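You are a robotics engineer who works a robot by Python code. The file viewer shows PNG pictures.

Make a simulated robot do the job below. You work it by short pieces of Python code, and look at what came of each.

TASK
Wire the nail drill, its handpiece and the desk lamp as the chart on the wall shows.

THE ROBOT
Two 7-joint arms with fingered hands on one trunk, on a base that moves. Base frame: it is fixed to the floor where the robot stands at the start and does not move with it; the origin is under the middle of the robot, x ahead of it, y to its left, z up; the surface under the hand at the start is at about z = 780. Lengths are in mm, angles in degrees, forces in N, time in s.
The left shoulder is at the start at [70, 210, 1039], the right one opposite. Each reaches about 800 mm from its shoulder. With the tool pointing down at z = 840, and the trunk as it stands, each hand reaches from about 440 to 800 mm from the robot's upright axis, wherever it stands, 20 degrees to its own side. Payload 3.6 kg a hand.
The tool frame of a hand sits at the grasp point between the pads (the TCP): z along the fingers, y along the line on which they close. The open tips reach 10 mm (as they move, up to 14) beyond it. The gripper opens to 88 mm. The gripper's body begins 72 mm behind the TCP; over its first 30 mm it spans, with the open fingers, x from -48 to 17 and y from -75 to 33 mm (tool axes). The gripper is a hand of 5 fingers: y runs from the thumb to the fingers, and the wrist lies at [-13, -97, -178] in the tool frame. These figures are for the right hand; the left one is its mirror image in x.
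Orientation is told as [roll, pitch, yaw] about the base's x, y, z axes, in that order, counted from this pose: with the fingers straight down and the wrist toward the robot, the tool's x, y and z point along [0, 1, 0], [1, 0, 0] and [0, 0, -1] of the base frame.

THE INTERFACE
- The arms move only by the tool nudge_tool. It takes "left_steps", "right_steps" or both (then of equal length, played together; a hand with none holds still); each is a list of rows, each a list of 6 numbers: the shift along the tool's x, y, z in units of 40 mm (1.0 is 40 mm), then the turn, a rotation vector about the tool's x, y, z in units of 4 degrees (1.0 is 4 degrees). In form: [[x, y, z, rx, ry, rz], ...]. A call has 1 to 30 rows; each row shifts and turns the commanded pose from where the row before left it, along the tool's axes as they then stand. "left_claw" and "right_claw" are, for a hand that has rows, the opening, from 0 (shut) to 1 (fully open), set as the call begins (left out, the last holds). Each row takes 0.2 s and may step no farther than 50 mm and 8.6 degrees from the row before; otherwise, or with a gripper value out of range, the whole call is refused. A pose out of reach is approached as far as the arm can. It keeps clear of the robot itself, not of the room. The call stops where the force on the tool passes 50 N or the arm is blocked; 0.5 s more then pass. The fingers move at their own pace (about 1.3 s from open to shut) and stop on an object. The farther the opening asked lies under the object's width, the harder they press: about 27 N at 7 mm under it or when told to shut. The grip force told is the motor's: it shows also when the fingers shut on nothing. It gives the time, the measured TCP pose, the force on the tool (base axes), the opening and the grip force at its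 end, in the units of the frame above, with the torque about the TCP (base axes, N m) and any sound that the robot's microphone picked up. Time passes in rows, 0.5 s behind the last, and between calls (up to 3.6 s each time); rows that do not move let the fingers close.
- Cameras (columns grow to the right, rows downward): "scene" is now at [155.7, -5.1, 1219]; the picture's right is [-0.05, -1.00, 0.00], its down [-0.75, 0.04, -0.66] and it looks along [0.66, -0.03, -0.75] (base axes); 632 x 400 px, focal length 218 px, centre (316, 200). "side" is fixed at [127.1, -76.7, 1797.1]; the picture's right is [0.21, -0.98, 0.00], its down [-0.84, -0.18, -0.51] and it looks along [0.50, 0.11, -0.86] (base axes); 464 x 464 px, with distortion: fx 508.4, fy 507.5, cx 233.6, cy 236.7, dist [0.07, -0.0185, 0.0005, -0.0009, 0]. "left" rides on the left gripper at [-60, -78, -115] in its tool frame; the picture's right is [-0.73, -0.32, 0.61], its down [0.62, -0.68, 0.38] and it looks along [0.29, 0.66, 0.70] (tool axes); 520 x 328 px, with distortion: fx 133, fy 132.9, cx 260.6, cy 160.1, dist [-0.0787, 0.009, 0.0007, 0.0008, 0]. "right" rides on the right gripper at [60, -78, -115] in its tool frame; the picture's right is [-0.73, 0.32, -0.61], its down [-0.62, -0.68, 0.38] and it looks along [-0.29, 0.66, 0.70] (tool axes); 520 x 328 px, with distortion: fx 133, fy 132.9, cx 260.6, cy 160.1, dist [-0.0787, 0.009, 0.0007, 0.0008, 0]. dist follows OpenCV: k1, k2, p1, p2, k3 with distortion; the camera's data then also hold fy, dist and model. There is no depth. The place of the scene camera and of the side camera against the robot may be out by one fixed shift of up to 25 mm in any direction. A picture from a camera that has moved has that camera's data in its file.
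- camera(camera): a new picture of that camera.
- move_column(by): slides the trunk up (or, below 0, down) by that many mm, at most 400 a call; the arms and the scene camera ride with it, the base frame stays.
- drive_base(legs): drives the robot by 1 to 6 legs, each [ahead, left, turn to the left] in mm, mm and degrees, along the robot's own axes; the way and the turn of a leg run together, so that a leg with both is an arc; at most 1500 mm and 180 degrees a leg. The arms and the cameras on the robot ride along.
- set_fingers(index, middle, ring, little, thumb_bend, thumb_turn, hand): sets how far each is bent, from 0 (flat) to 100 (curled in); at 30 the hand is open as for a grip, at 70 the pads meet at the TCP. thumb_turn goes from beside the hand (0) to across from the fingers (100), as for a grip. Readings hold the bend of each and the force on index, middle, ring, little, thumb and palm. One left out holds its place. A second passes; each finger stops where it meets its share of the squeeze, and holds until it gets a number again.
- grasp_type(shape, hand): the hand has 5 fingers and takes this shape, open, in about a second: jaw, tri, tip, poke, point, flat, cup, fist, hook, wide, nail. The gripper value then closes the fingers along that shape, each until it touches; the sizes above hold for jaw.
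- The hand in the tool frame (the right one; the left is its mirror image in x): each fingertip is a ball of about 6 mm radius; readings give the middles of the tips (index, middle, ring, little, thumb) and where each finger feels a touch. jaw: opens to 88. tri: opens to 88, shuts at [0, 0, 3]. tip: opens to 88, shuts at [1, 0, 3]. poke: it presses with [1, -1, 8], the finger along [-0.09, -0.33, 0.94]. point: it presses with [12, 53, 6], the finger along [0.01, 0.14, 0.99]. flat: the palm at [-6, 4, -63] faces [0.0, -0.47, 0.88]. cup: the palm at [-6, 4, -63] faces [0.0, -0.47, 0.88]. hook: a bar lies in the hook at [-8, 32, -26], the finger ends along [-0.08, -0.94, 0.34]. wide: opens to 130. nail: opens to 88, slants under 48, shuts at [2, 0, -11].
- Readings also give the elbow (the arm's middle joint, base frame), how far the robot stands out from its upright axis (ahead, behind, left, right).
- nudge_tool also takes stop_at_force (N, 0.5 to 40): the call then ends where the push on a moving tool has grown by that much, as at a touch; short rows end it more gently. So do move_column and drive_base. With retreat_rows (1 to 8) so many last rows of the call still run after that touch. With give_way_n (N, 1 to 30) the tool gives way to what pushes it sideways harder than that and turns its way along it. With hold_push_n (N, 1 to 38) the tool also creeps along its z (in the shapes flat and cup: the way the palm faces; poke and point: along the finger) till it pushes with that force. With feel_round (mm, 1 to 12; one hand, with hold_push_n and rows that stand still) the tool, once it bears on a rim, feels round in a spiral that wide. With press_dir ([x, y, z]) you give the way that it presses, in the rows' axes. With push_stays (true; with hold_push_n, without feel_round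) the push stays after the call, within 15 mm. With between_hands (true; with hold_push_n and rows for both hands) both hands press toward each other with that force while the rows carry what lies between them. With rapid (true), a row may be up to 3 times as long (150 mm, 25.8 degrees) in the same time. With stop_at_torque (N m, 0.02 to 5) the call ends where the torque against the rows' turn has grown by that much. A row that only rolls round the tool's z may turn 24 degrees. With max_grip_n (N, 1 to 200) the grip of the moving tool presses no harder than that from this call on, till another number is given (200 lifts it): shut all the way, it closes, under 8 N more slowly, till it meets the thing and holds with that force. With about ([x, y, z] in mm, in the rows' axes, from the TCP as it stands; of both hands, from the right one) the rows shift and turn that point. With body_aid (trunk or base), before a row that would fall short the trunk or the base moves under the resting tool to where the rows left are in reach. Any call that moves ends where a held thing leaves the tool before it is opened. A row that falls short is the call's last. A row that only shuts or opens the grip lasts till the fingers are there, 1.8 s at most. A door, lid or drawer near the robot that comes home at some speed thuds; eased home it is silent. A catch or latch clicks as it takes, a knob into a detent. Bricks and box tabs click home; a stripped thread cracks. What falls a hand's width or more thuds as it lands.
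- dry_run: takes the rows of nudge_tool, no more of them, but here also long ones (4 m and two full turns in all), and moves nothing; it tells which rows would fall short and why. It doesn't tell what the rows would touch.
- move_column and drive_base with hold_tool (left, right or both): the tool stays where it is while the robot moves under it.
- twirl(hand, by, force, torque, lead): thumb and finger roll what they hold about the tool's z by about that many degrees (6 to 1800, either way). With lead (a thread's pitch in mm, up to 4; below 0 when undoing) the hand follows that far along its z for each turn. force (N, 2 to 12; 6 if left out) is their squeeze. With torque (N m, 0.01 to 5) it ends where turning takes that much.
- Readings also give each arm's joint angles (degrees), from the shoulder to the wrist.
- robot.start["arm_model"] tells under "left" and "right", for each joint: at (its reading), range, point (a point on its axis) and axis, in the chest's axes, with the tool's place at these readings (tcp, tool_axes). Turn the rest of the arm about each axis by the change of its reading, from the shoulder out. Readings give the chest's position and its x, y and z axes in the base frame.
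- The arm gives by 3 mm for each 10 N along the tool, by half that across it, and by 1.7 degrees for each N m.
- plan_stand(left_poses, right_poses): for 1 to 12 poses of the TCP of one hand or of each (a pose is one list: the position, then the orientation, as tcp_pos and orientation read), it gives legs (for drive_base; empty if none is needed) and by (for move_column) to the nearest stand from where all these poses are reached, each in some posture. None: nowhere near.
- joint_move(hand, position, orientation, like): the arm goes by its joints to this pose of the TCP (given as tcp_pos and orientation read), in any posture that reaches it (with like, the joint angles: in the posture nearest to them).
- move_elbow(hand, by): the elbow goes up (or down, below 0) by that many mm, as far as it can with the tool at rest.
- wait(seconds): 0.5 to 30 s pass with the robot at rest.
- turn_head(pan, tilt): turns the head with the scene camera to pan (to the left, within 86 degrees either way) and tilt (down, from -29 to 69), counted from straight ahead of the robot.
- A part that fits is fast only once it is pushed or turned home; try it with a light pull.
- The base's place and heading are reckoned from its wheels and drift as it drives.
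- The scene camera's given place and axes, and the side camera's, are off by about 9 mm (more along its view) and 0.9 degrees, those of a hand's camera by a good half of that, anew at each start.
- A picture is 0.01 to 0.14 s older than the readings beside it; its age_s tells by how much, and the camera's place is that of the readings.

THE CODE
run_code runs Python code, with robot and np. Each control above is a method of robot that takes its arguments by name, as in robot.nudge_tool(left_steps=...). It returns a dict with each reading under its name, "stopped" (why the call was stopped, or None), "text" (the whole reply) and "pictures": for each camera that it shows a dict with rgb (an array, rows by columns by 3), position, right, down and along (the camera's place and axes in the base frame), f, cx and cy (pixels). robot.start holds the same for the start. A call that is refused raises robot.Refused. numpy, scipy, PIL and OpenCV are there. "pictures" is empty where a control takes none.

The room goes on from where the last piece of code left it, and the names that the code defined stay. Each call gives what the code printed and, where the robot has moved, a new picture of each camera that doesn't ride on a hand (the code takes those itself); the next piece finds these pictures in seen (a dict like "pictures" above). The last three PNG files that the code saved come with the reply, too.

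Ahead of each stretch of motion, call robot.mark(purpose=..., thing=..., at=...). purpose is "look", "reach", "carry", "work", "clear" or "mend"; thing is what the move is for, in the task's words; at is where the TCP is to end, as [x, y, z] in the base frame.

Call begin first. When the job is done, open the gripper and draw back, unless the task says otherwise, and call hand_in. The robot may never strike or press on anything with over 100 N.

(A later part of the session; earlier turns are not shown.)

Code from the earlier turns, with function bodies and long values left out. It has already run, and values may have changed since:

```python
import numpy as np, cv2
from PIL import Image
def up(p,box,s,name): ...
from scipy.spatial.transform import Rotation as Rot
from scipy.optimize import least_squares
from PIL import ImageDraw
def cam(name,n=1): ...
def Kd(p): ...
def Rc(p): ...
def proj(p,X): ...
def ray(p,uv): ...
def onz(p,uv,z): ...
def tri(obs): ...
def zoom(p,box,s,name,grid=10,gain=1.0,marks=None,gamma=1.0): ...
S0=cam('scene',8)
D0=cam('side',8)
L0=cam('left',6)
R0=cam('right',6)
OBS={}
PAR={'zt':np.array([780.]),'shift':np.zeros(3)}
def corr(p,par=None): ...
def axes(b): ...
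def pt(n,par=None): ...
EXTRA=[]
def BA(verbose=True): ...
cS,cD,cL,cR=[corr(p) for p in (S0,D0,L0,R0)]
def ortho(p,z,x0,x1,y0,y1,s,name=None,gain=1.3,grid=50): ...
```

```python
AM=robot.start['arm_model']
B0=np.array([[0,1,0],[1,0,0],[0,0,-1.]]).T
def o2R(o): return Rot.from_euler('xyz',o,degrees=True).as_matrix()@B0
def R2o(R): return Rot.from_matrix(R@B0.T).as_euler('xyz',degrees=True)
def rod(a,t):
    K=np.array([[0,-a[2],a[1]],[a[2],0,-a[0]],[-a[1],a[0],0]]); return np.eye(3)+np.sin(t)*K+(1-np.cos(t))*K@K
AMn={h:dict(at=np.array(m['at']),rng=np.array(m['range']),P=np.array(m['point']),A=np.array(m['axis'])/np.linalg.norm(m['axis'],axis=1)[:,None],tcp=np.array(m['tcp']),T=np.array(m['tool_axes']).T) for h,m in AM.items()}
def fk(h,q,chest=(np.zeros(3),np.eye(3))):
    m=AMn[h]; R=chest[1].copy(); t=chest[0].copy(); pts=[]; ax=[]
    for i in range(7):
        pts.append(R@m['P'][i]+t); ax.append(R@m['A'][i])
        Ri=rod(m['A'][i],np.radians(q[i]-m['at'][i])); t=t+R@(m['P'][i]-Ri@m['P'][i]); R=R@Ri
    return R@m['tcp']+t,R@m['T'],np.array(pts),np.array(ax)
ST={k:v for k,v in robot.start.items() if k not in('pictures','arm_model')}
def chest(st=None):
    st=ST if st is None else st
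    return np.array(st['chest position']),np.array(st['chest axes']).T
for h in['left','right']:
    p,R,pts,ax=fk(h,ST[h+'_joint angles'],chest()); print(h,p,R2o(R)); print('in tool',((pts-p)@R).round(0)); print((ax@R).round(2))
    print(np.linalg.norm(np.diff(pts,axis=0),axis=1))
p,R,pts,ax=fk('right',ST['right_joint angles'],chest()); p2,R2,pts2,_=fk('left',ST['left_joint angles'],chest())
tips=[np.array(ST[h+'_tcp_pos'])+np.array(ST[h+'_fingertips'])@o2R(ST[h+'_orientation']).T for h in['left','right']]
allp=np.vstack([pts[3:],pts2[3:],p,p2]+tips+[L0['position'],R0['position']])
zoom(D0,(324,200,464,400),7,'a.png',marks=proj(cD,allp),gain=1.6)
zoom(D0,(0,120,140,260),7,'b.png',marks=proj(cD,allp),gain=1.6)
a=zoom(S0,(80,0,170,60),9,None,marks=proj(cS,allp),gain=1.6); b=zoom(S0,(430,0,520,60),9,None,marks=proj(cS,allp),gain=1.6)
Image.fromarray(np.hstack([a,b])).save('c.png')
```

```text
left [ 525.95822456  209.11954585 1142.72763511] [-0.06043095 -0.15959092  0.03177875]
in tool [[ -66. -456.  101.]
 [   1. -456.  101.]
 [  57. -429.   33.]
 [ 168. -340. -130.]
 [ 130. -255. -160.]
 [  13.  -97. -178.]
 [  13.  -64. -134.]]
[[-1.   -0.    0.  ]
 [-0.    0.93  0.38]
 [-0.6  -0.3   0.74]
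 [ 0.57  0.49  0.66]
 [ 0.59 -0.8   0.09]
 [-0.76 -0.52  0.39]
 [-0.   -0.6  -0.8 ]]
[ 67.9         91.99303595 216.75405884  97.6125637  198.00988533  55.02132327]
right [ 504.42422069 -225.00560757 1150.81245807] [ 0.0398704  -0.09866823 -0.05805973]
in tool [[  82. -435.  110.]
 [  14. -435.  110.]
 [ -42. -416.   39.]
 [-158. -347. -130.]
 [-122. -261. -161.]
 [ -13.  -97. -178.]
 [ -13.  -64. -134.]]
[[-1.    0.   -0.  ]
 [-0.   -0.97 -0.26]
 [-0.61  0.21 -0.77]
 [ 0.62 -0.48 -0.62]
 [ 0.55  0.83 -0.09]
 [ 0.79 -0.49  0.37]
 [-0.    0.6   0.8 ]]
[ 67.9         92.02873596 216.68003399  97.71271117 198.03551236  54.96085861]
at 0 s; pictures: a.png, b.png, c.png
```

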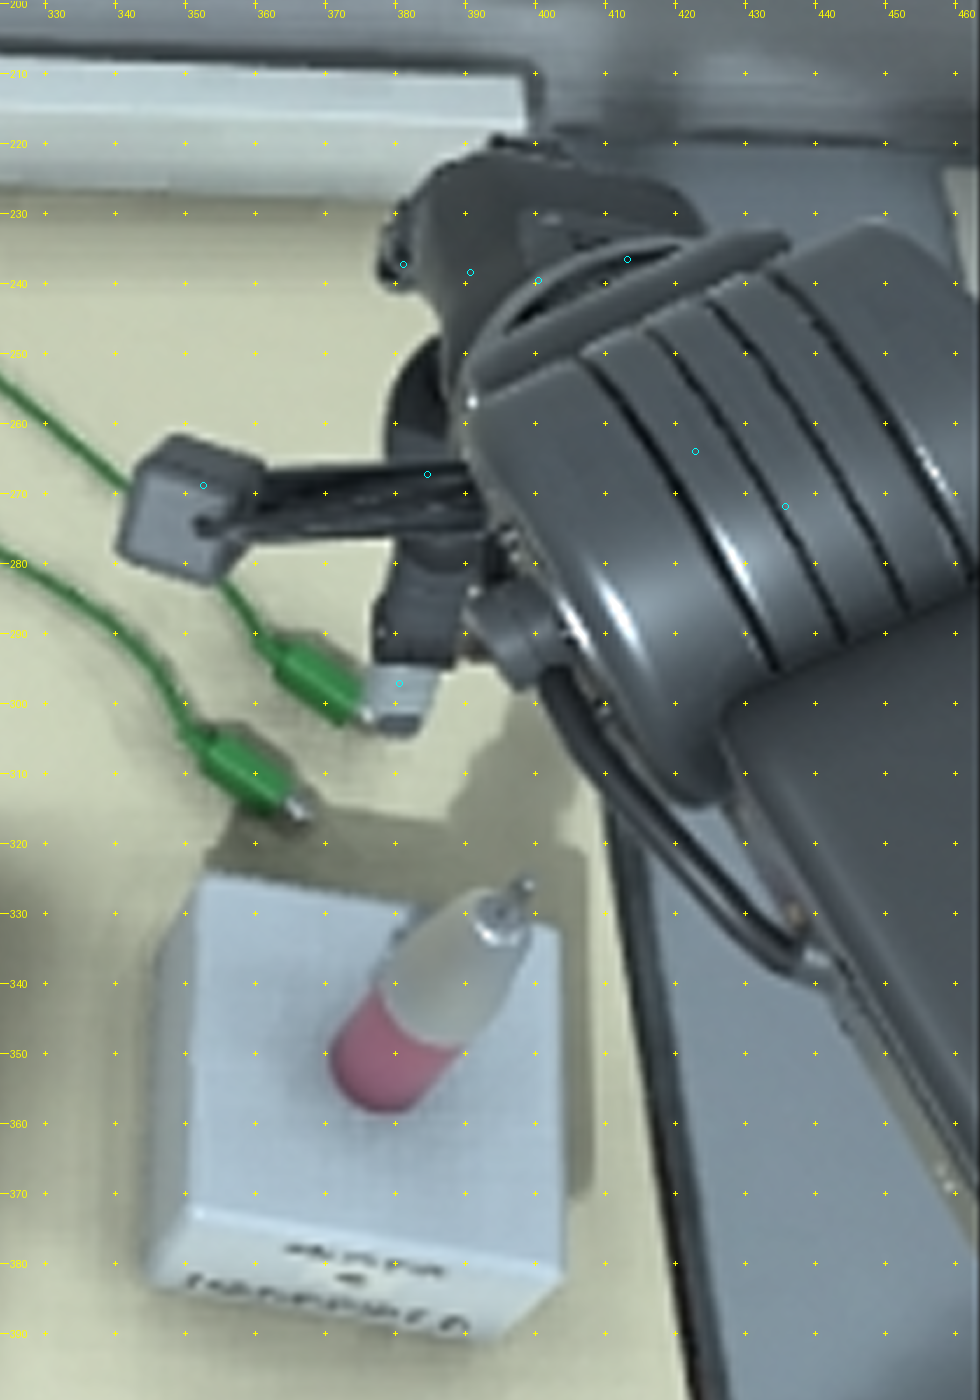

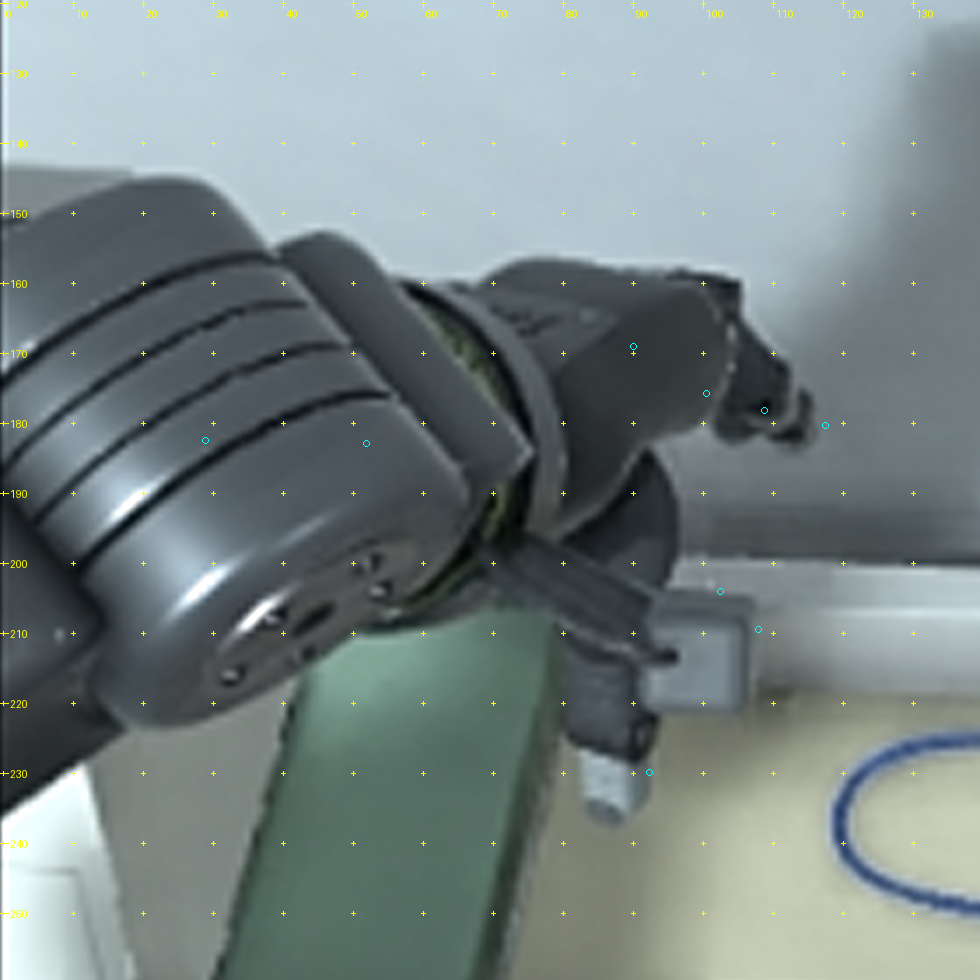

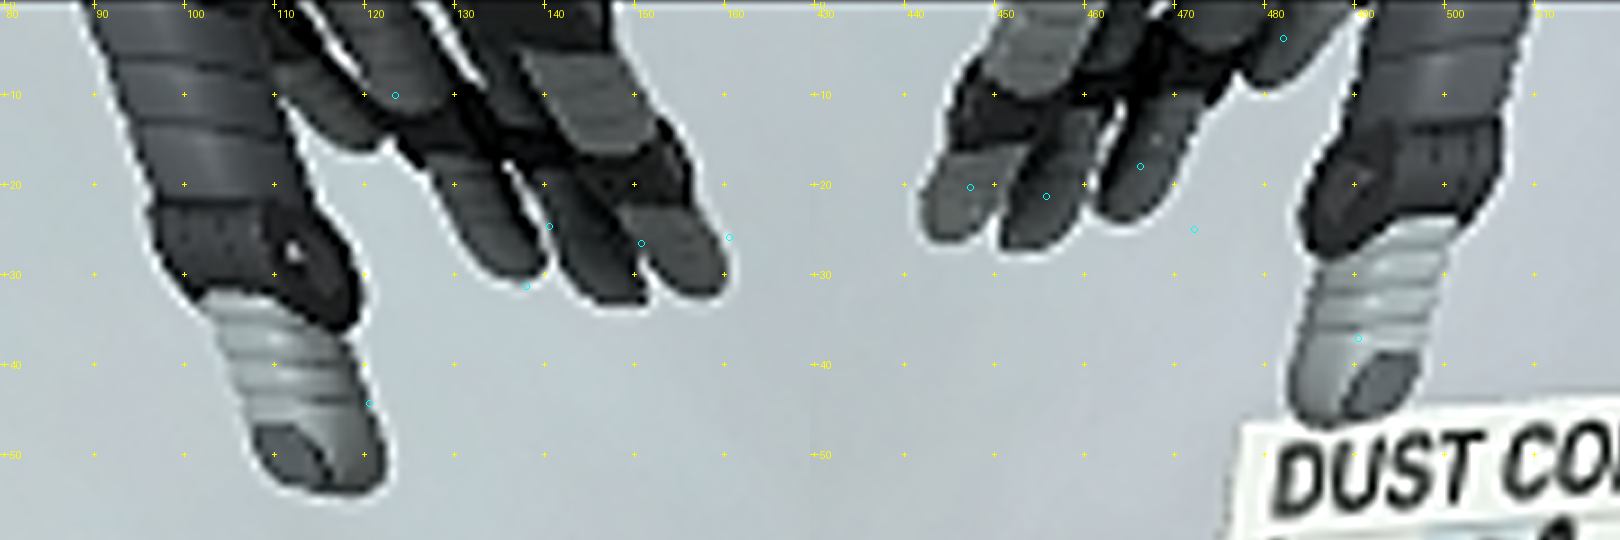

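```python
FIX={}
for hi,h in enumerate(['left','right']):
    for j,n in enumerate(['index','middle','ring','little','thumb']): FIX[f'{h}_{n}0']=tips[hi][j]
_pt=pt
def pt(n,par=None):
    if n in FIX: return FIX[n]
    return _pt(n,par)
OBS['S0'][1].update({'left_thumb0':(114.5,47,1.5),'left_index0':(156,27.5,1.5),'left_middle0':(146.3,28.5,1.5),'left_ring0':(135,25.7,1.5),'left_little0':(117.5,11.5,1.5),
'right_thumb0':(489.3,40.5,1.5),'right_index0':(446,22,1.5),'right_middle0':(455,23,1.5),'right_ring0':(465.7,19.7,1.5),'right_little0':(481.3,4.7,1.5)})
OBS['D0'][1].update({'right_thumb0':(380.5,299,1.5),'left_thumb0':(87,231,1.5),'left_index0':(112,180,2)})
BA()
UP=np.array([0,0,1.])
def hd(a): a=np.radians(a); return np.array([np.cos(a),np.sin(a),0.])
def gripR(h,heading,lean=0,roll=0,opt='A'):
    # plug axis along heading; lean>0: hand leans back from the tip; roll>0: wrist more upright
    a=hd(heading); z=-UP*np.cos(np.radians(lean))+a*np.sin(np.radians(lean)); f=a*np.cos(np.radians(lean))+UP*np.sin(np.radians(lean))
    s=(1 if h=='right' else -1)*(1 if opt=='A' else -1)
    x=s*f; y=np.cross(z,x); R=np.array([x,y,z]).T
    return rod(a,np.radians(roll)*s)@R
print((gripR('right',0,0,37)@[0,.6,.8]).round(2),(gripR('left',0,0,37)@[0,.6,.8]).round(2))
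def chest_at(x,y,th,dz):
    R=rod(UP,np.radians(th)); return np.array([x,y,1040+dz])+R@[3,0,0],R
def ik(h,p,R,ch,q0,it=60,mar=4):
    lo,hi=AMn[h]['rng'].T; q=np.clip(np.array(q0,float),lo+mar,hi-mar)
    for i in range(it):
        pp,RR,pts,ax=fk(h,q,ch)
        e=np.r_[(p-pp)/200,Rot.from_matrix(R@RR.T).as_rotvec()]
        if np.linalg.norm(e)<2e-3: return q,True
        J=np.vstack([np.cross(ax,pp-pts).T/200,ax.T]); W=np.ones(7)
        for k in range(3):
            Jw=J*W; dq=np.degrees(W*(Jw.T@np.linalg.solve(Jw@Jw.T+1e-3*np.eye(6),e)))
            bad=((q<=lo+mar+1e-6)&(dq<0))|((q>=hi-mar-1e-6)&(dq>0))
            if not bad.any(): break
            W[bad]=0
        dq*=min(1,25/max(np.abs(dq).max(),1e-9)); q=np.clip(q+dq,lo+mar,hi-mar)
    return q,False
def pose6(p,R): return [float(v) for v in np.r_[p,R2o(R)].round(1)]
pk=pose6([513,-56,790],gripR('right',178,10,0))
for nm,ps in [('pick',[pk]),('dc',[pose6([270,98,812],gripR('right',9,10,37))]),('pick+dc',[pk,pose6([270,98,812],gripR('right',9,10,37)),pose6([240,94,812],gripR('right',9,10,37))]),
  ('24',[pose6([405,174,816],gripR('right',11,5,-15))]),('pick+24',[pk,pose6([405,174,816],gripR('right',11,5,-15))])]:
    r=robot.plan_stand(right_poses=ps); print(nm,ps,r['text'])
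```

```text
zt [786.1] [2.5]
shift [ 9.3 -6.3 -3.3] [4.6 4.2 4.9]
cam_scene [-2.3 -1.7  1.3 -0.4  0.3 -0. ] [3.9 3.8 5.3 0.2 0.2 0.1]
cam_side [ 3.2  1.4  1.8  0.3  0.1 -0.2] [4.1 4.  5.4 0.2 0.2 0.2]
cam_left [ 6.  -2.4 -0.4 -0.1  0.3  0.3] [1.9 2.  2.2 0.2 0.3 0.2]
cam_right [ 1.6 -2.8 -0.7 -0.2 -0.   0. ] [1.9 2.1 2.  0.2 0.2 0.2]
pack [426.2 224.7  11.  164.4 115.3  80.9] [1.8 1.7 0.3 1.2 1.2 1.6]
lamp [482.4  62.1   8.4  96.9 107.1  64.6] [1.9 1.  0.4 1.  1.3 1.5]
drill [305.8  41.    8.8 165.9 115.7  85.8] [1.4 1.3 0.3 1.1 0.9 1.4]
hp [ 446.7 -291.4    3.3   96.4   97.8   64.1] [2.  1.8 0.4 1.  1.  1.3]
pack:usb [56.4 36.8] [0.8 1.5]
pack:12 [ 1.8 36.7] [0.7 1.5]
pack:24 [-52.9  36.7] [0.7 1.5]
lamp:pw [ 0.2 36.5] [0.7 1.5]
drill:dc [56.3 33.1] [0.8 1.7]
drill:ped [ 1.4 33.1] [0.7 1.7]
drill:mot [-53.9  33.1] [0.8 1.7]
hp:mot [-1.2 36. ] [0.8 1.5]
r1 [518.8 -20.6 791.2] [2.4 1.3 3.1]
r2 [513.3 -59.4 792.2] [2.4 1.3 3.1]
b1 [650.5  32.4 792.6] [3.  1.4 3.1]
b2 [689.8  34.  792.3] [3.3 1.3 3.1]
g1 [ 598.2 -257.2  793.9] [2.8 2.  3. ]
g2 [ 633.8 -277.4  793. ] [3.  2.1 3. ]
S0 rms 0.35 {'drill.tBR': [0.1, -1.2], 'drill.bFR': [-0.2, -1.3]}
D0 rms 0.44 {}
L0 rms 0.62 {'lamp.tFL': [0.4, -2.4]}
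R0 rms 0.52 {'drill.tBR': [1.5, 0.4], 'drill.bFR': [-1.3, 0.3]}
[ 0.  0. -1.] [ 0. -0. -1.]
pick [[513.0, -56.0, 790.0, 10.0, 0.0, 88.0]] legs: [[75.0, 0.0, 0.0]]
by: 0.0
dc [[270.0, 98.0, 812.0, 10.0, 37.0, -81.0]] legs: []
by: 0.0
pick+dc [[513.0, -56.0, 790.0, 10.0, 0.0, 88.0], [270.0, 98.0, 812.0, 10.0, 37.0, -81.0], [240.0, 94.0, 812.0, 10.0, 37.0, -81.0]] legs: []
by: 0.0
24 [[405.0, 174.0, 816.0, 5.0, -15.0, -79.0]] legs: [[-75.0, 300.0, 0.0]]
by: 0.0
pick+24 [[513.0, -56.0, 790.0, 10.0, 0.0, 88.0], [405.0, 174.0, 816.0, 5.0, -15.0, -79.0]] legs: [[75.0, 0.0, 0.0], [0.0, 0.0, 60.0]]
by: 100.0
at 0 s; pictures: scene, side
```

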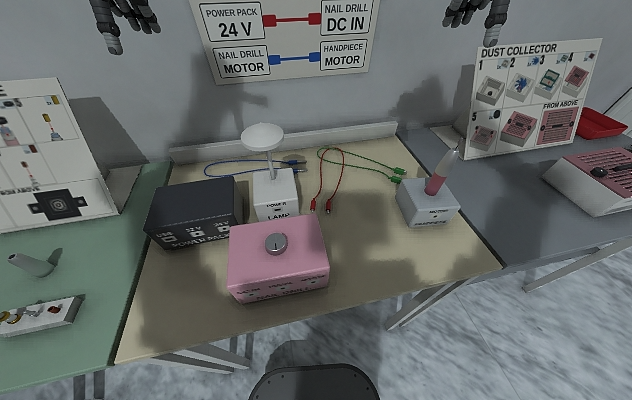

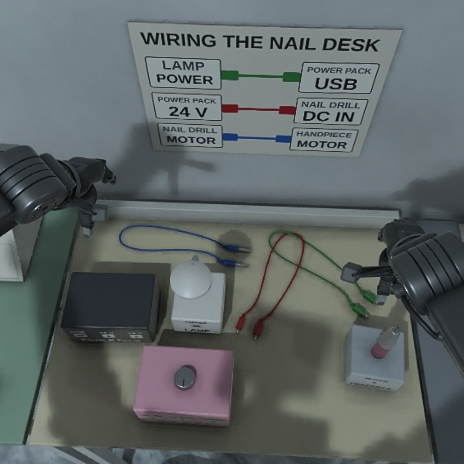

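```python
rng=np.random.default_rng(0)
def sols(h,p,R,ch,n=40):
    lo,hi=AMn[h]['rng'].T; out=[]
    for i in range(n):
        q,ok=ik(h,np.array(p,float),R,ch,lo+(hi-lo)*rng.random(7),it=80)
        if ok: out.append(q)
    return out
def marg(h,q):
    lo,hi=AMn[h]['rng'].T; return np.minimum(q-lo,hi-q).min()
def show(h,p,R,ch,n=40,k=5):
    S=sorted(sols(h,p,R,ch,n),key=lambda q:-marg(h,q))
    for q in S[:k]: print('  ',q.round(0),'m',round(marg(h,q)),'elb',fk(h,q,ch)[2][3].round(0))
for dz in[0,100,200]:
    ch=chest_at(0,0,0,dz); print('dz',dz)
    print(' pick'); show('right',[513,-56,790],gripR('right',178,5,0),ch)
    print(' dc'); show('right',[270,98,812],gripR('right',9,5,37),ch)
```

```text
dz 0
 pick
   [  98.   32. -115.   86.  -46.   46.  125.] m 32 elb [ 344. -350. 1065.]
   [ 79.  35. -87.  86. 110. -60. -44.] m 21 elb [ 334. -363.  991.]
   [ 103.   29. -124.   86.  144.  -42.  -61.] m 20 elb [ 347. -339. 1088.]
   [ 77.  35. -84.  86. 107. -62. -43.] m 19 elb [ 332. -362.  982.]
   [ 67.  33. -70.  86. -82.  70. 139.] m 11 elb [ 326. -355.  945.]
 dc
   [ 115.   -3. -111.  125.  -84.   60.   27.] m 19 elb [ 352. -165. 1158.]
   [ 125.   -8. -116.  125.  -77.   48.   25.] m 15 elb [ 323. -142. 1203.]
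   [ 106.   -1. -106.  125.  -89.   70.   28.] m 11 elb [ 367. -179. 1118.]
   [ 135.  -13. -121.  125.  112.  -37. -160.] m 10 elb [ 288. -115. 1237.]
   [ 139.  -15. -122.  125.  -64.   33.   17.] m 8 elb [ 273. -105. 1248.]
dz 100
 pick
   [  80.   30. -107.   78.  122.  -45.  -58.] m 36 elb [ 344. -340. 1082.]
   [  78.   31. -103.   78.  -61.   46.  124.] m 35 elb [ 341. -342. 1074.]
   [  84.   29. -115.   78.  -49.   41.  118.] m 32 elb [ 350. -334. 1101.]
   [ 63.  31. -79.  78. 100. -59. -51.] m 22 elb [ 321. -343. 1018.]
   [ 56.  29. -68.  78.  92. -65. -50.] m 16 elb [ 310. -337.  994.]
 dc
   [  89.   -2. -115.  120. -108.   71.   30.] m 10 elb [ 376. -172. 1122.]
   [  87.   -1. -114.  120. -109.   73.   29.] m 8 elb [ 376. -177. 1113.]
   [  86.   -1. -113.  120. -109.   74.   29.] m 7 elb [ 376. -179. 1108.]
   [  86.   -1. -113.  120. -109.   74.   29.] m 7 elb [ 375. -179. 1107.]
   [  85.   -1. -113.  120. -109.   75.   28.] m 6 elb [ 375. -180. 1104.]
dz 200
 pick
   [  67.   23. -106.   61.  126.  -43.  -72.] m 38 elb [ 338. -304. 1120.]
   [ 63.  24. -97.  61. -64.  46. 111.] m 35 elb [ 330. -307. 1104.]
   [ 62.  24. -96.  61. -65.  47. 112.] m 34 elb [ 329. -307. 1102.]
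   [  74.   20. -120.   61.  -36.   37.  100.] m 27 elb [ 352. -292. 1145.]
   [ 48.  21. -66.  61. -91.  61. 116.] m 20 elb [ 297. -298. 1050.]
 dc
   [  80.   -7. -128.  108.   62.  -61. -149.] m 16 elb [ 365. -150. 1170.]
   [  72.   -1. -121.  108. -122.   70.   25.] m 11 elb [ 357. -178. 1131.]
   [  69.    0. -119.  108. -124.   73.   23.] m 8 elb [ 352. -186. 1117.]
at 0 s; pictures: none, as the robot has not moved
```

```python
from scipy.spatial.transform import Slerp
CMD={h:(np.array(ST[h+'_tcp_pos']),o2R(ST[h+'_orientation'])) for h in['left','right']}
def meas(h,st=None):
    st=ST if st is None else st
    return np.array(st[h+'_tcp_pos'],float),o2R(st[h+'_orientation'])
def interp(p0,R0_,p1,R1,step=30,ang=7):
    a=np.degrees(Rot.from_matrix(R0_.T@R1).magnitude()); n=max(1,int(np.ceil(max(np.linalg.norm(p1-p0)/step,a/ang)-1e-6)))
    sl=Slerp([0,1],Rot.from_matrix([R0_,R1]))
    return [(p0+(p1-p0)*t,sl(t).as_matrix()) for t in np.arange(1,n+1)/n]
def path(start,wps,step=30,ang=7):
    out=[];p,R=start
    for w in wps:
        out+=interp(p,R,np.array(w[0],float),w[1],*(w[2:] if len(w)>2 else (step,ang))); p,R=out[-1]
    return out
def rows(start,poses):
    p,R=start; out=[]
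    for p1,R1 in poses:
        out.append([float(v) for v in np.r_[R.T@(p1-p)/40,np.degrees(Rot.from_matrix(R.T@R1).as_rotvec())/4]]); p,R=p1,R1
    return out
def dry(h,wps,start=None):
    start=meas(h) if start is None else start
    r=robot.dry_run(**{h+'_steps':rows(start,[(np.array(w[0],float),w[1]) for w in wps])}); print(r['text']); return r
Rp=gripR('right',178,8,0)
print('ccw'); dry('right',[([500,-150,1080],o2R([0,0,45])),([513,-70,950],Rp),([513,-58,792],Rp)])
print('cw'); dry('right',[([480,-223,1149],o2R([0,0,-90])),([450,-200,1100],o2R([0,0,-180])),([500,-120,1050],Rp),([513,-58,792],Rp)])
ch=chest(); q0=np.array(ST['right_joint angles'])
for tgt in ([500,-110,1000],[510,-70,900]):
    q1,ok=ik('right',np.array(tgt,float),Rp,ch,[105,35,-115,90,-46,46,125]); print(q1.round(0),ok)
    for t in np.linspace(0,1,11):
        p,R,pts,_=fk('right',q0+(q1-q0)*t,ch); print(round(t,1),p.round(0),'wrist',pts[5].round(0),'elb',pts[3].round(0))
```

```text
ccw
right hand would fall short: row 2, 3 (row 2: joint 1, 7 at its end (1 is at the shoulder); short by 144.0 mm and 41.0 degrees; another posture of the arm reaches the last pose; with body_aid the robot looks for a place from which the rows are in reach)
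right fingertips at the last pose, as now bent (base frame): [[509.0, -11.0, 791.0], [523.0, -10.0, 788.0], [537.0, -11.0, 789.0], [552.0, -13.0, 803.0], [510.0, -110.0, 791.0]]
cw
right hand would fall short: row 1, 2, 3, 4 (row 1: joint 2, 6 at its end (1 is at the shoulder); short by 17.0 mm and 59.0 degrees; another posture of the arm reaches the last pose; with body_aid the robot looks for a place from which the rows are in reach)
right fingertips at the last pose, as now bent (base frame): [[509.0, -11.0, 791.0], [523.0, -10.0, 788.0], [537.0, -11.0, 789.0], [552.0, -13.0, 803.0], [510.0, -110.0, 791.0]]
[ 119.   39. -111.   84.  -35.   71.  131.] True
0.0 [ 504. -225. 1151.] wrist [ 407. -238. 1328.] elb [ 157. -382. 1280.]
0.1 [ 490. -323. 1176.] wrist [ 372. -355. 1338.] elb [ 102. -430. 1254.]
0.2 [ 475. -405. 1170.] wrist [ 337. -455. 1311.] elb [  64. -469. 1208.]
0.3 [ 471. -459. 1135.] wrist [ 321. -525. 1255.] elb [  49. -497. 1151.]
0.4 [ 485. -472. 1082.] wrist [ 335. -557. 1189.] elb [  61. -513. 1095.]
0.5 [ 513. -440. 1031.] wrist [ 374. -549. 1132.] elb [  95. -517. 1050.]
0.6 [ 539. -371.  995.] wrist [ 428. -506. 1099.] elb [ 145. -509. 1026.]
0.7 [ 550. -285.  980.] wrist [ 480. -437. 1094.] elb [ 200. -489. 1027.]
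0.8 [ 542. -204.  979.] wrist [ 517. -356. 1111.] elb [ 250. -460. 1053.]
0.9 [ 521. -144.  987.] wrist [ 534. -276. 1140.] elb [ 285. -423. 1099.]
1.0 [ 500. -110. 1000.] wrist [ 534. -208. 1174.] elb [ 298. -381. 1157.]
[ 109.   34. -113.   86.  -39.   59.  129.] True
0.0 [ 504. -225. 1151.] wrist [ 407. -238. 1328.] elb [ 157. -382. 1280.]
0.1 [ 495. -325. 1168.] wrist [ 378. -358. 1330.] elb [ 106. -432. 1252.]
0.2 [ 486. -407. 1154.] wrist [ 349. -459. 1294.] elb [  70. -471. 1204.]
0.3 [ 487. -460. 1109.] wrist [ 337. -526. 1229.] elb [  58. -500. 1145.]
0.4 [ 503. -470. 1047.] wrist [ 353. -552. 1155.] elb [  70. -515. 1087.]
0.5 [ 532. -431.  985.] wrist [ 393. -536. 1089.] elb [ 105. -516. 1039.]
0.6 [ 558. -354.  939.] wrist [ 445. -484. 1046.] elb [ 155. -505. 1010.]
0.7 [ 567. -258.  913.] wrist [ 494. -407. 1031.] elb [ 212. -481. 1006.]
0.8 [ 555. -168.  903.] wrist [ 528. -319. 1036.] elb [ 266. -448. 1025.]
0.9 [ 531. -103.  900.] wrist [ 543. -235. 1053.] elb [ 306. -407. 1065.]
1.0 [510. -70. 900.] wrist [ 544. -168. 1074.] elb [ 327. -360. 1118.]
at 0 s; pictures: scene, side
```

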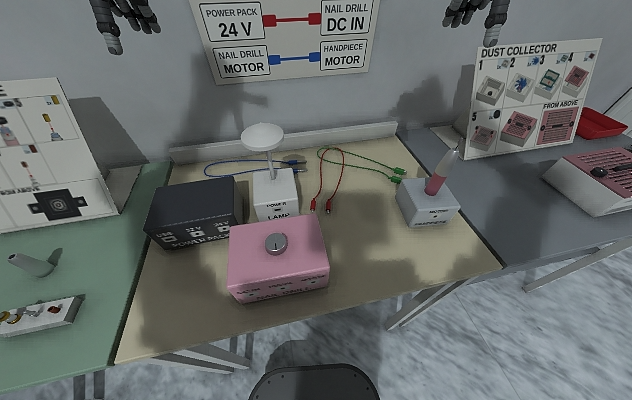

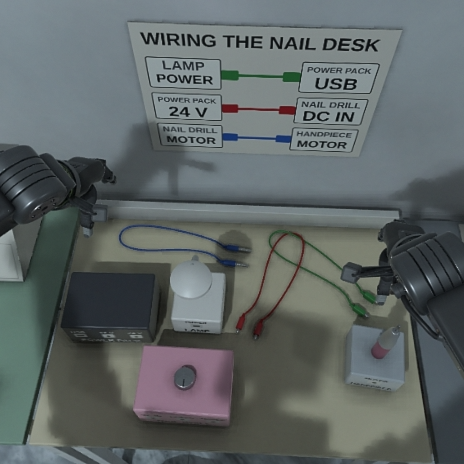

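```python
def chain(*nodes,step=8):
    out=[]
    for a,b in zip(nodes[:-1],nodes[1:]):
        a=np.array(a,float);b=np.array(b,float); n=max(1,int(np.linalg.norm(b[:3]-a[:3])/step))
        out+=[a+(b-a)*t for t in np.linspace(0,1,n+1)]
    return out
def handmodel(op=0):
    H={'index':chain((12,25,-50,8),(8,20+op*.5,-22,7),(5,12+op,3,6)),'middle':chain((-5,27,-48,8),(-7,21+op*.5,-20,7),(-9,12+op,3,6)),
    'ring':chain((-21,25,-50,8),(-22,8,-19,7),(-22,-10,-30,6)),'little':chain((-37,18,-56,8),(-37,5,-30,7),(-36,-8,-38,6)),
    'thumb':chain((4,-35,-85,16),(2,-35-op*.3,-45,10),(0,-25-op*.7,-20,8),(0,-13-op,3,7)),
    'palm':sum([chain((x,15,-62,15),(x,-35,-105,17)) for x in(2,-14,-31)],[]),
    'flange':chain((-13,-55,-122,36),(-13,-75,-148,40)),'wrist':[np.array((-13,-97,-178,54.))],
    'cam':chain((63,-84,-122,17),(63,-84,-122.1,17))+chain((55,-82,-124,8),(20,-70,-135,8))}
    return H
def sd_box(X,b,zt):
    f,l=axes(b); c=np.array([b[0],b[1],zt+b[5]/2])+f*b[4]/2
    d=np.abs((X-c)@np.array([f,l,UP]).T)-np.array([b[4],b[3],b[5]])/2
    return np.linalg.norm(np.maximum(d,0),axis=1)+np.minimum(d.max(1),0)
def sd_cap(X,a,b,r):
    a=np.array(a,float);b=np.array(b,float); t=np.clip((X-a)@(b-a)/((b-a)@(b-a)),0,1); return np.linalg.norm(X-a-t[:,None]*(b-a),axis=1)-r
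def sd_cyl(X,c,r,hh):
    d=np.c_[np.linalg.norm(X[:,:2]-c[:2],axis=1)-r,np.abs(X[:,2]-c[2])-hh]; return np.linalg.norm(np.maximum(d,0),axis=1)+np.minimum(d.max(1),0)
def env(X):
    zt=PAR['zt'][0]; E={o:sd_box(X,PAR[o],zt) for o in['pack','lamp','drill','hp']}
    f,l=axes(PAR['lamp']); o=np.r_[PAR['lamp'][:2],zt]
    E['stem']=np.minimum(sd_cap(X,o+f*75+UP*60,o+f*75+UP*195,5),sd_cap(X,o+f*75+UP*195,o+f*35+UP*230,5))
    E['head']=sd_cyl(X,o+f*10+UP*224,39,12)
    f,l=axes(PAR['hp']); o=np.r_[PAR['hp'][:2],zt]+f*48
    E['piece']=np.minimum(sd_cap(X,o+UP*60,o+UP*150,14),sd_cap(X,o+UP*150,o+UP*208,6))
    f,l=axes(PAR['drill']); E['knob']=sd_cyl(X,np.r_[PAR['drill'][:2],zt+94]+f*58,19,9)
    E['wall']=(np.array([779,224,0])-X)@hd(9.8)
    return E
def clear(h,p,R,op=0,pts=None,k=3,H=None):
    H=dict(handmodel(op) if H is None else H); out=[]
    G={n:np.c_[(np.array(v)[:,:3]*[1 if h=='right' else -1,1,1])@R.T+p,np.array(v)[:,3]] for n,v in H.items()}
    if pts is not None:
        G['forearm']=np.array(chain(np.r_[pts[5],45],np.r_[pts[3],50],step=20))
    names=sum([[n]*len(v) for n,v in G.items()],[]); A=np.vstack(list(G.values()))
    for e,d in env(A[:,:3]).items():
        d=d-A[:,3]; i=d.argmin(); out.append((round(d[i]),e,names[i]))
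    return sorted(out)[:k]
zt=PAR['zt'][0]
for s,hh in[('g1',-118),('g2',-118),('b1',-88),('b2',-88)]:
    for lean in[-20,-10,0,10,20]:
        p=pt(s).copy(); p[2]=zt+9
        print(s,lean,'L-A',clear('left',p,gripR('left',hh,lean),8), ' R-B',clear('right',p,gripR('right',hh,lean,0,'B'),8,k=2))
for s in['r1','r2']:
    p=pt(s).copy(); p[2]=zt+9; print(s,clear('right',p,gripR('right',178,8),8))
```

```text
g1 -20 L-A [(-26, 'piece', 'wrist'), (0, 'hp', 'thumb'), (203, 'drill', 'wrist')]  R-B [(-40, 'piece', 'flange'), (3, 'hp', 'thumb')]
g1 -10 L-A [(-21, 'piece', 'cam'), (5, 'hp', 'thumb'), (185, 'drill', 'wrist')]  R-B [(-22, 'piece', 'wrist'), (8, 'hp', 'thumb')]
g1 0 L-A [(-16, 'piece', 'cam'), (11, 'hp', 'thumb'), (167, 'drill', 'wrist')]  R-B [(6, 'piece', 'wrist'), (14, 'hp', 'thumb')]
g1 10 L-A [(5, 'piece', 'cam'), (16, 'hp', 'thumb'), (149, 'head', 'wrist')]  R-B [(19, 'hp', 'thumb'), (35, 'piece', 'wrist')]
g1 20 L-A [(22, 'hp', 'thumb'), (28, 'piece', 'cam'), (129, 'head', 'wrist')]  R-B [(24, 'hp', 'thumb'), (58, 'piece', 'flange')]
g2 -20 L-A [(-26, 'piece', 'wrist'), (21, 'hp', 'cam'), (197, 'wall', 'little')]  R-B [(-39, 'piece', 'wrist'), (21, 'hp', 'flange')]
g2 -10 L-A [(1, 'piece', 'wrist'), (37, 'hp', 'cam'), (189, 'wall', 'palm')]  R-B [(-22, 'piece', 'wrist'), (32, 'hp', 'flange')]
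g2 0 L-A [(5, 'piece', 'cam'), (45, 'hp', 'thumb'), (183, 'wall', 'palm')]  R-B [(6, 'piece', 'wrist'), (40, 'hp', 'flange')]
g2 10 L-A [(17, 'piece', 'cam'), (51, 'hp', 'thumb'), (176, 'wall', 'palm')]  R-B [(34, 'piece', 'wrist'), (46, 'hp', 'flange')]
g2 20 L-A [(36, 'piece', 'cam'), (55, 'hp', 'thumb'), (159, 'head', 'wrist')]  R-B [(51, 'hp', 'flange'), (61, 'piece', 'wrist')]
b1 -20 L-A [(14, 'lamp', 'thumb'), (18, 'head', 'wrist'), (34, 'stem', 'wrist')]  R-B [(6, 'stem', 'cam'), (12, 'lamp', 'thumb')]
b1 -10 L-A [(-5, 'head', 'wrist'), (3, 'stem', 'wrist'), (10, 'lamp', 'thumb')]  R-B [(-13, 'stem', 'cam'), (8, 'lamp', 'thumb')]
b1 0 L-A [(-28, 'stem', 'wrist'), (-18, 'head', 'wrist'), (7, 'lamp', 'thumb')]  R-B [(-8, 'head', 'wrist'), (-2, 'stem', 'wrist')]
b1 10 L-A [(-54, 'stem', 'wrist'), (-17, 'head', 'wrist'), (8, 'lamp', 'thumb')]  R-B [(-33, 'stem', 'wrist'), (-19, 'head', 'wrist')]
b1 20 L-A [(-30, 'stem', 'wrist'), (-3, 'head', 'wrist'), (8, 'lamp', 'thumb')]  R-B [(-52, 'stem', 'wrist'), (-16, 'head', 'wrist')]
b2 -20 L-A [(40, 'stem', 'wrist'), (43, 'head', 'wrist'), (44, 'lamp', 'flange')]  R-B [(32, 'stem', 'cam'), (48, 'lamp', 'thumb')]
b2 -10 L-A [(12, 'stem', 'wrist'), (25, 'head', 'wrist'), (42, 'lamp', 'flange')]  R-B [(26, 'stem', 'cam'), (40, 'head', 'wrist')]
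b2 0 L-A [(-13, 'stem', 'wrist'), (14, 'head', 'wrist'), (42, 'lamp', 'flange')]  R-B [(8, 'stem', 'wrist'), (22, 'head', 'wrist')]
b2 10 L-A [(-24, 'stem', 'wrist'), (14, 'head', 'wrist'), (40, 'lamp', 'flange')]  R-B [(-16, 'stem', 'wrist'), (13, 'head', 'wrist')]
b2 20 L-A [(-13, 'stem', 'wrist'), (24, 'head', 'wrist'), (35, 'lamp', 'flange')]  R-B [(-24, 'stem', 'wrist'), (15, 'head', 'wrist')]
r1 [(5, 'lamp', 'index'), (57, 'stem', 'ring'), (77, 'drill', 'index')]
r2 [(43, 'lamp', 'index'), (69, 'drill', 'index'), (77, 'piece', 'wrist')]
at 0 s; pictures: none, as the robot has not moved
```

```python
zt=PAR['zt'][0]
def sock(s,back): 
    f,l=axes(PAR[s.split(':')[0]]); return pt(s)-f*back
def yawof(s): return PAR[s.split(':')[0]][2]
def onT(s): p=pt(s).copy(); p[2]=zt+9; return p
T={'g1':('left',onT('g1'),gripR('left',-118,10)),'g2':('left',onT('g2'),gripR('left',-118,5)),
'lampA':('left',sock('lamp:pw',20),gripR('left',8.4,0)),'usbA':('left',sock('pack:usb',20),gripR('left',11,8)),
'b1L':('left',onT('b1'),gripR('left',-88,-22)),'motL':('left',sock('drill:mot',50),gripR('left',9,8,30)),'hpL':('left',sock('hp:mot',40),gripR('left',3,5,25)),
'r1':('right',onT('r1'),gripR('right',178,8)),'24':('right',sock('pack:24',25),gripR('right',11,5,-12)),'dc':('right',sock('drill:dc',30),gripR('right',9,8,30)),
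'b1R':('right',onT('b1'),gripR('right',-88,-22,0,'B')),'motR':('right',sock('drill:mot',50),gripR('right',9,8,30)),'hpR':('right',sock('hp:mot',40),gripR('right',3,5,25)),
'g2R':('right',onT('g2'),gripR('right',-118,8,0,'B')),'lampRB':('right',sock('lamp:pw',20),gripR('right',8.4,8,0,'B'))}
# analytic elbow sweep
def armq(h,p,R,ch,psis=np.arange(-180,180,10)):
    m=AMn[h]; sg=1 if h=='left' else -1
    Sh=ch[0]+ch[1]@m['P'][1]; W=p+R@np.array([13*sg,-97,-178.]); a=R@np.array([0,.6,.8])
    d=np.linalg.norm(W-Sh); l1,l2=307.,296.
    if d>l1+l2-15 or d<200: return []
    u=(W-Sh)/d; x=(d*d+l1*l1-l2*l2)/(2*d); r=np.sqrt(l1*l1-x*x); e1=-UP+u*u[2]; e1/=np.linalg.norm(e1); e2=np.cross(u,e1); out=[]
    for ps in psis:
        E=Sh+u*x+r*(np.cos(np.radians(ps))*e1+np.sin(np.radians(ps))*e2)
        bend=np.degrees(np.arccos((W-E)@a/l2)); ua=ch[1].T@(E-Sh)/l1
        q2=np.degrees(np.arcsin(ua[1]*sg)); q1=np.degrees(np.arctan2(ua[0],-ua[2]))
        Ec=ch[1].T@(E-ch[0])
        mg=min(81-bend,q2+20,165-q1,q1+60,(np.hypot(Ec[0],Ec[1])-230)/3)
        out.append((mg,E,W,bend,q1,q2))
    return out
def best(h,p,R,ch,envc=True):
    b=(-99,)
    for mg,E,W,bend,q1,q2 in armq(h,p,R,ch):
        if mg<b[0]: continue
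        if envc and mg>0:
            A=np.array(chain(np.r_[W,45],np.r_[E,50],step=30))[1:]
            c=min((d-A[:,3]).min() for d in env(A[:,:3]).values()); mg=min(mg,c)
        if mg>b[0]: b=(mg,E,bend,q1,q2)
    return b
print('%-22s'%'',' '.join('%6s'%k for k in T))
for th in[0,20,-20]:
  for bx in[0,-100]:
    for by in[-400,-200,0,200]:
        for dz in[0,130]:
            x=bx-by*0.176
            ch=chest_at(x,by,th,dz)
            print('%-22s'%str((round(x),by,th,dz)),' '.join('%6s'%(lambda v:round(v) if v>0 else '.')(best(*v,ch)[0]) for v in T.values()))
```

```text
g1     g2  lampA   usbA    b1L   motL    hpL     r1     24     dc    b1R   motR    hpR    g2R lampRB
(70, -400, 0, 0)           56     54     29     39     26      .     27      .      .      .      .      .      6      .      .
(70, -400, 0, 130)         59     54     31     55     29     45     28      .      .      .      .      .      6      .      .
(35, -200, 0, 0)           26     22     21     26     10      .      8      7      .      .      .      .     28      0      4
(35, -200, 0, 130)         29     22     19     46     10      .      6      8      .      .      .      .     28      4      2
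(0, 0, 0, 0)                .      .      .     24      .     16      .     33      .      9     32     21     22     21     37
(0, 0, 0, 130)              .      .      4     26      .     11      .     34      .      6     26     20     46     21     37
(-35, 200, 0, 0)            .      .      .      6      .      .      .     13      .     31     51      .     36     35     39
(-35, 200, 0, 130)          .      .      .      5      .      .      .     16      .     30     44     43     50      .     44
(-30, -400, 0, 0)          51     45     33     47     26     22     29      .      .      .      .      .      6      .      .
(-30, -400, 0, 130)        49     40     33     58     29     44     30      .      .      .      .      .      6      .      .
(-65, -200, 0, 0)          22      .     15     32      9     26      5      .      .      .      .      .     27      .      .
(-65, -200, 0, 130)         .      .     20     42     11     38      6      .      .      .      .      .     29      .      .
(-100, 0, 0, 0)             .      .      .     22      .     17      .      .      .     12      .     26     32     19     28
(-100, 0, 0, 130)           .      .      .     23      .     19      .      .      .     12      .     24     43      .     25
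(-135, 200, 0, 0)           .      .      .      1      .      .      .      .      .     32      .     27     34      .     23
(-135, 200, 0, 130)         .      .      .      3      .      .      .      .      .     35      .     48     44      .     27
(70, -400, 20, 0)          37     30     26     39     17     16     18      .      .      .      .      .     21      .      .
(70, -400, 20, 130)        34     25     26     51     24     44     16      .      .      .      .      .     18      3      .
(35, -200, 20, 0)           4      .     10     30      .     32      .     31      .      .     24      8     22     17     30
(35, -200, 20, 130)         .      .     11     32      4     27      .     33      .      .     24      5     41     23     28
(0, 0, 20, 0)               .      .      .     14      .      4      .     44      .     19     54      .     23     33     49
(0, 0, 20, 130)             .      .      .     14      .      4      .     51      .     17     54     24     43     35     51
(-35, 200, 20, 0)           .      .      .      .      .      .      .     21      8      .     54      .     38     47     31
(-35, 200, 20, 130)         .      .      .      .      .      .      .     27      9     35     53     41     50     48     44
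(-30, -400, 20, 0)         19      .     19     39      .     26     13      .      .      .      .      .     21      .      .
(-30, -400, 20, 130)        .      .     21     41      .     49     15      .      .      .      .      .     21      .      .
(-65, -200, 20, 0)          .      .      1     25      .     31      .     28      .      1     19     15     25     12     30
(-65, -200, 20, 130)        .      .      4     29      .     30      .     29      .      2      .     13     42     15     26
(-100, 0, 20, 0)            .      .      .      9      .      5      .     26      .     27     49     30     29     31     48
(-100, 0, 20, 130)          .      .      .      9      .      5      .     30      .     25     44     36     46     33     49
(-135, 200, 20, 0)          .      .      .      .      .      .      .      1      6     22     46     21     37      .     31
(-135, 200, 20, 130)        .      .      .      .      .      .      .      .      9     45      .     43     51      .     38
(70, -400, -20, 0)         35     38     33     28     38     29      .      .      .      .      .      .      .      .      .
(70, -400, -20, 130)       66     63     38     45     40     37     39      .      .      .      .      .      .      .      .
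(35, -200, -20, 0)         46     47     23     38     22      .     20      .      .      .      .      .     16      .      .
(35, -200, -20, 130)       49     47     27     52     26      .     23      .      .      .      .      .     17      .      .
(0, 0, -20, 0)             17     12     13     22      .     24      .      8      .      .      .     12     34      7     11
(0, 0, -20, 130)           17      .     15     38      3     20      .      .      .      .      .     10     36      .      9
(-35, 200, -20, 0)          .      .      .     17      .      6      .      .      .     23      .     32     36      .     27
(-35, 200, -20, 130)        .      .      .     20      .      6      .      .      .     23      .     35     42      .     28
(-30, -400, -20, 0)        50     54     38     42     38     33     24      .      .      .      .      .      .      .      .
(-30, -400, -20, 130)      72     57     41     57     38     44     42      .      .      .      .      .      .      .      .
(-65, -200, -20, 0)        48     45     27     36     22      .     22      .      .      .      .      .     11      .      .
(-65, -200, -20, 130)      47     42     29     51     23     45     23      .      .      .      .      .     12      .      .
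(-100, 0, -20, 0)           .      .      9     26      3     28      .      .      .      .      .     11     25      .      .
(-100, 0, -20, 130)         .      .     14     38      .     28      .      .      .      .      .     12     27      .      .
(-135, 200, -20, 0)         .      .      .     14      .     10      .      .      .     21      .     32     18      .      .
(-135, 200, -20, 130)       .      .      .     19      .     11      .      .      .     23      .     34      .      .      .
at 0 s; pictures: none, as the robot has not moved
```

```python
cS,cD,cL,cR=[corr(p) for p in (S0,D0,L0,R0)]
res=[]
for th in[0,10,20,30,40]:
  for x in[-120,-80,-40,0]:
    for by in[100,170,240,310]:
        for dz in[0,80,160]:
            ch=chest_at(x,by,th,dz); v=[round(best(*T[k],ch,False)[0]) for k in('r1','dc','24')]
            res.append((min(v),x,by,th,dz,v))
for r in sorted(res,reverse=True)[:14]: print(r)
zoom(S0,(40,290,460,400),4,'a.png',grid=20,gain=1.4)
for uv in[(249,400),(262,375),(285,365),(345,364),(368,378),(379,400)]: print('base',onz(cS,uv,250).round(0))
for uv in[(247,366),(230,372),(388,329),(524,290),(80,398),(100,398)]: print('floor',uv,onz(cS,uv,0).round(0))
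print('leaflet L',onz(cS,(120,214),zt),onz(cS,(0,232),zt),tri([(cS,(57,78)),(cL,(193,206))]))
print('leaflet R',onz(cS,(464,159),zt),tri([(cS,(478,47)),(cR,(272,177))]))
```

```text
(21, -40, 240, 40, 160, [21, 25, 26])
(21, -80, 170, 40, 160, [24, 38, 21])
(19, -40, 170, 40, 160, [31, 29, 19])
(17, 0, 310, 30, 160, [17, 29, 25])
(17, 0, 310, 20, 160, [17, 30, 17])
(17, -40, 240, 30, 160, [22, 31, 17])
(16, -120, 170, 40, 160, [16, 48, 21])
(15, 0, 310, 40, 160, [15, 27, 30])
(15, -80, 100, 40, 160, [33, 39, 15])
(14, -40, 240, 20, 160, [21, 37, 14])
(14, -80, 240, 40, 160, [14, 36, 26])
(14, -80, 240, 30, 160, [14, 42, 21])
(14, -120, 170, 30, 160, [14, 46, 15])
(14, -120, 100, 40, 80, [24, 37, 14])
base [149. 207. 250.]
base [211. 172. 250.]
base [235.  93. 250.]
base [ 226. -119.  250.]
base [ 184. -193.  250.]
base [ 127. -217.  250.]
floor (247, 366) [257. 288.   0.]
floor (230, 372) [240. 359.   0.]
floor (388, 329) [ 367. -377.    0.]
floor (524, 290) [  513. -1168.     0.]
floor (80, 398) [186. 958.   0.]
floor (100, 398) [182. 876.   0.]
leaflet L [515.64408598 453.59099043 786.13581455] [475.8103304  700.1633565  786.13581455] (array([ 701.87237871,  522.66301555, 1030.09316175]), array([-0.34851851, -0.03270494,  0.64673723, -0.42236756]))
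leaflet R [ 684.69108162 -501.10403902  786.13581455] (array([ 550.68336587, -266.68074228, 1119.91453227]), array([-6.73665213, -2.02024096,  4.41391658,  6.70682599]))
at 0 s; pictures: a.png
```

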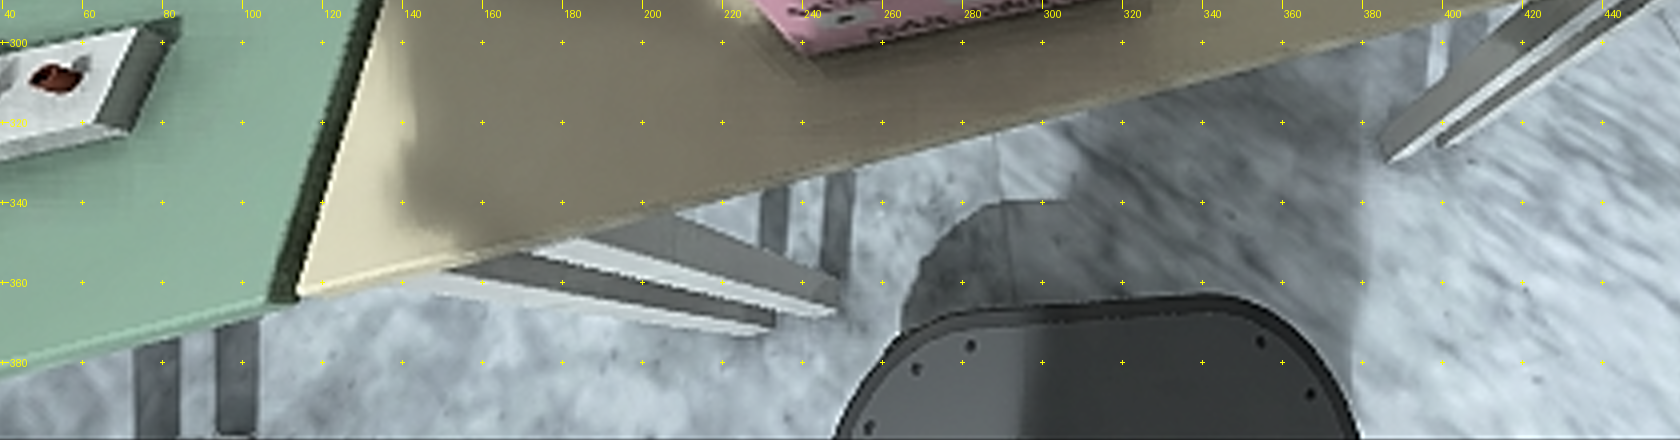

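```python
def ikc(h,p,R,ch,q,n=6):
    # ik with null-space centring
    lo,hi=AMn[h]['rng'].T
    q,ok=ik(h,p,R,ch,q,mar=1)
    for i in range(n):
        if not ok: break
        pp,RR,pts,ax=fk(h,q,ch); J=np.vstack([np.cross(ax,pp-pts).T/200,ax.T]); N=np.linalg.svd(J)[2][-1]
        c=lambda q:np.sum(1/np.maximum(q-lo,.1)**2+1/np.maximum(hi-q,.1)**2)
        s=min([-3,0,3],key=lambda s:c(q+s*N))
        if s==0: break
        q2,ok2=ik(h,p,R,ch,q+s*N,mar=1)
        if ok2: q=q2
    return q,ok
def follow(h,q,ch,start,wps,verbose=False,op=0):
    worst=(99,);cl=(999,)
    for p,R in path(start,wps,40,10):
        q,ok=ikc(h,p,R,ch,q); pts=fk(h,q,ch)[2]; m=marg(h,q) if ok else -1
        c=clear(h,p,R,op,pts,1)[0]
        if m<worst[0]: worst=(round(m),p.round(0).tolist(),q.round(0).tolist())
        if c[0]<cl[0]: cl=c+(p.round(0).tolist(),)
        if verbose: print(p.round(0),q.round(0),round(m),c,'elb',(ch[1].T@(pts[3]-ch[0])).round(0))
    return q,worst,cl
for stand in[(-50,200,35,160),(-50,200,35,100),(-50,200,40,60),(-40,240,30,120)]:
    ch=chest_at(*stand); p,R=T['r1'][1:]
    q,ok=ikc('right',p,R,ch,[70,45,-100,50,-60,46,100],30); print(stand,'pick',q.round(0),ok)
    up1=(p+[0,-60,140],R)
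    for nm,w in[('dc',[up1,([400,-130,930],gripR('right',110,8,15)),([250,-40,880],gripR('right',40,8,30)),(sock('drill:dc',60),T['dc'][2]),(sock('drill:dc',17),T['dc'][2])]),
                ('24',[up1,([400,-130,950],gripR('right',110,8,15)),([300,30,950],gripR('right',40,8,15)),([330,200,930],T['24'][2]),(sock('pack:24',60)+[0,10,0],T['24'][2]),(sock('pack:24',17),T['24'][2])])]:
        qq,wst,cl=follow('right',q,ch,(p,R),w); print('  ',nm,qq.round(0),wst,cl)
```

```text
(-50, 200, 35, 160) pick [ 34.  85. -77.  72. -31.  53.  80.] True
   dc [  94.  100. -146.  143.   44.  -63.  171.] (-1, [288.0, -62.0, 892.0], [21.0, 131.0, -98.0, 143.0, 10.0, -18.0, 146.0]) (4, 'drill', 'index', [280.0, 94.0, 819.0])
   24 [-65. 146.  21. 113.  95. -69. 171.] (-1, [357.0, -61.0, 950.0], [15.0, 141.0, -81.0, 143.0, 8.0, -12.0, 136.0]) (2, 'pack', 'index', [420.0, 170.0, 823.0])
(-50, 200, 35, 100) pick [ -0.  94. -40.  81. -30.  55.  85.] True
   dc [ 107.   96. -146.  143.   61.  -75.  171.] (-1, [344.0, -96.0, 911.0], [20.0, 146.0, -86.0, 136.0, -34.0, 7.0, 171.0]) (4, 'drill', 'index', [280.0, 94.0, 819.0])
   24 [-65. 146.  27. 113.  97. -80. 171.] (-1, [386.0, -107.0, 950.0], [36.0, 146.0, -81.0, 129.0, -49.0, 25.0, 171.0]) (2, 'pack', 'index', [420.0, 170.0, 823.0])
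(-50, 200, 40, 60) pick [  9. 107. -59.  85. -12.  54.  74.] True
   dc [-38. 146. -38. 143. 163.   4.  91.] (-1, [400.0, -130.0, 930.0], [76.0, 146.0, -85.0, 118.0, -70.0, 63.0, 171.0]) (4, 'drill', 'index', [280.0, 94.0, 819.0])
   24 [-55. 146.  19. 118. 103. -80. 171.] (-1, [400.0, -130.0, 950.0], [78.0, 146.0, -82.0, 117.0, -69.0, 68.0, 171.0]) (2, 'pack', 'index', [420.0, 170.0, 823.0])
(-40, 240, 30, 120) pick [ 47.  87. -83.  74. -37.  60.  84.] True
   dc [  99.   96. -146.  143.   50.  -69.  171.] (-1, [288.0, -62.0, 892.0], [14.0, 141.0, -90.0, 143.0, 18.0, -8.0, 138.0]) (4, 'drill', 'index', [280.0, 94.0, 819.0])
   24 [-65. 146.  26. 116.  92. -78. 171.] (-1, [357.0, -61.0, 950.0], [14.0, 146.0, -78.0, 138.0, -29.0, -0.0, 171.0]) (2, 'pack', 'index', [420.0, 170.0, 823.0])
at 0 s; pictures: none, as the robot has not moved
```

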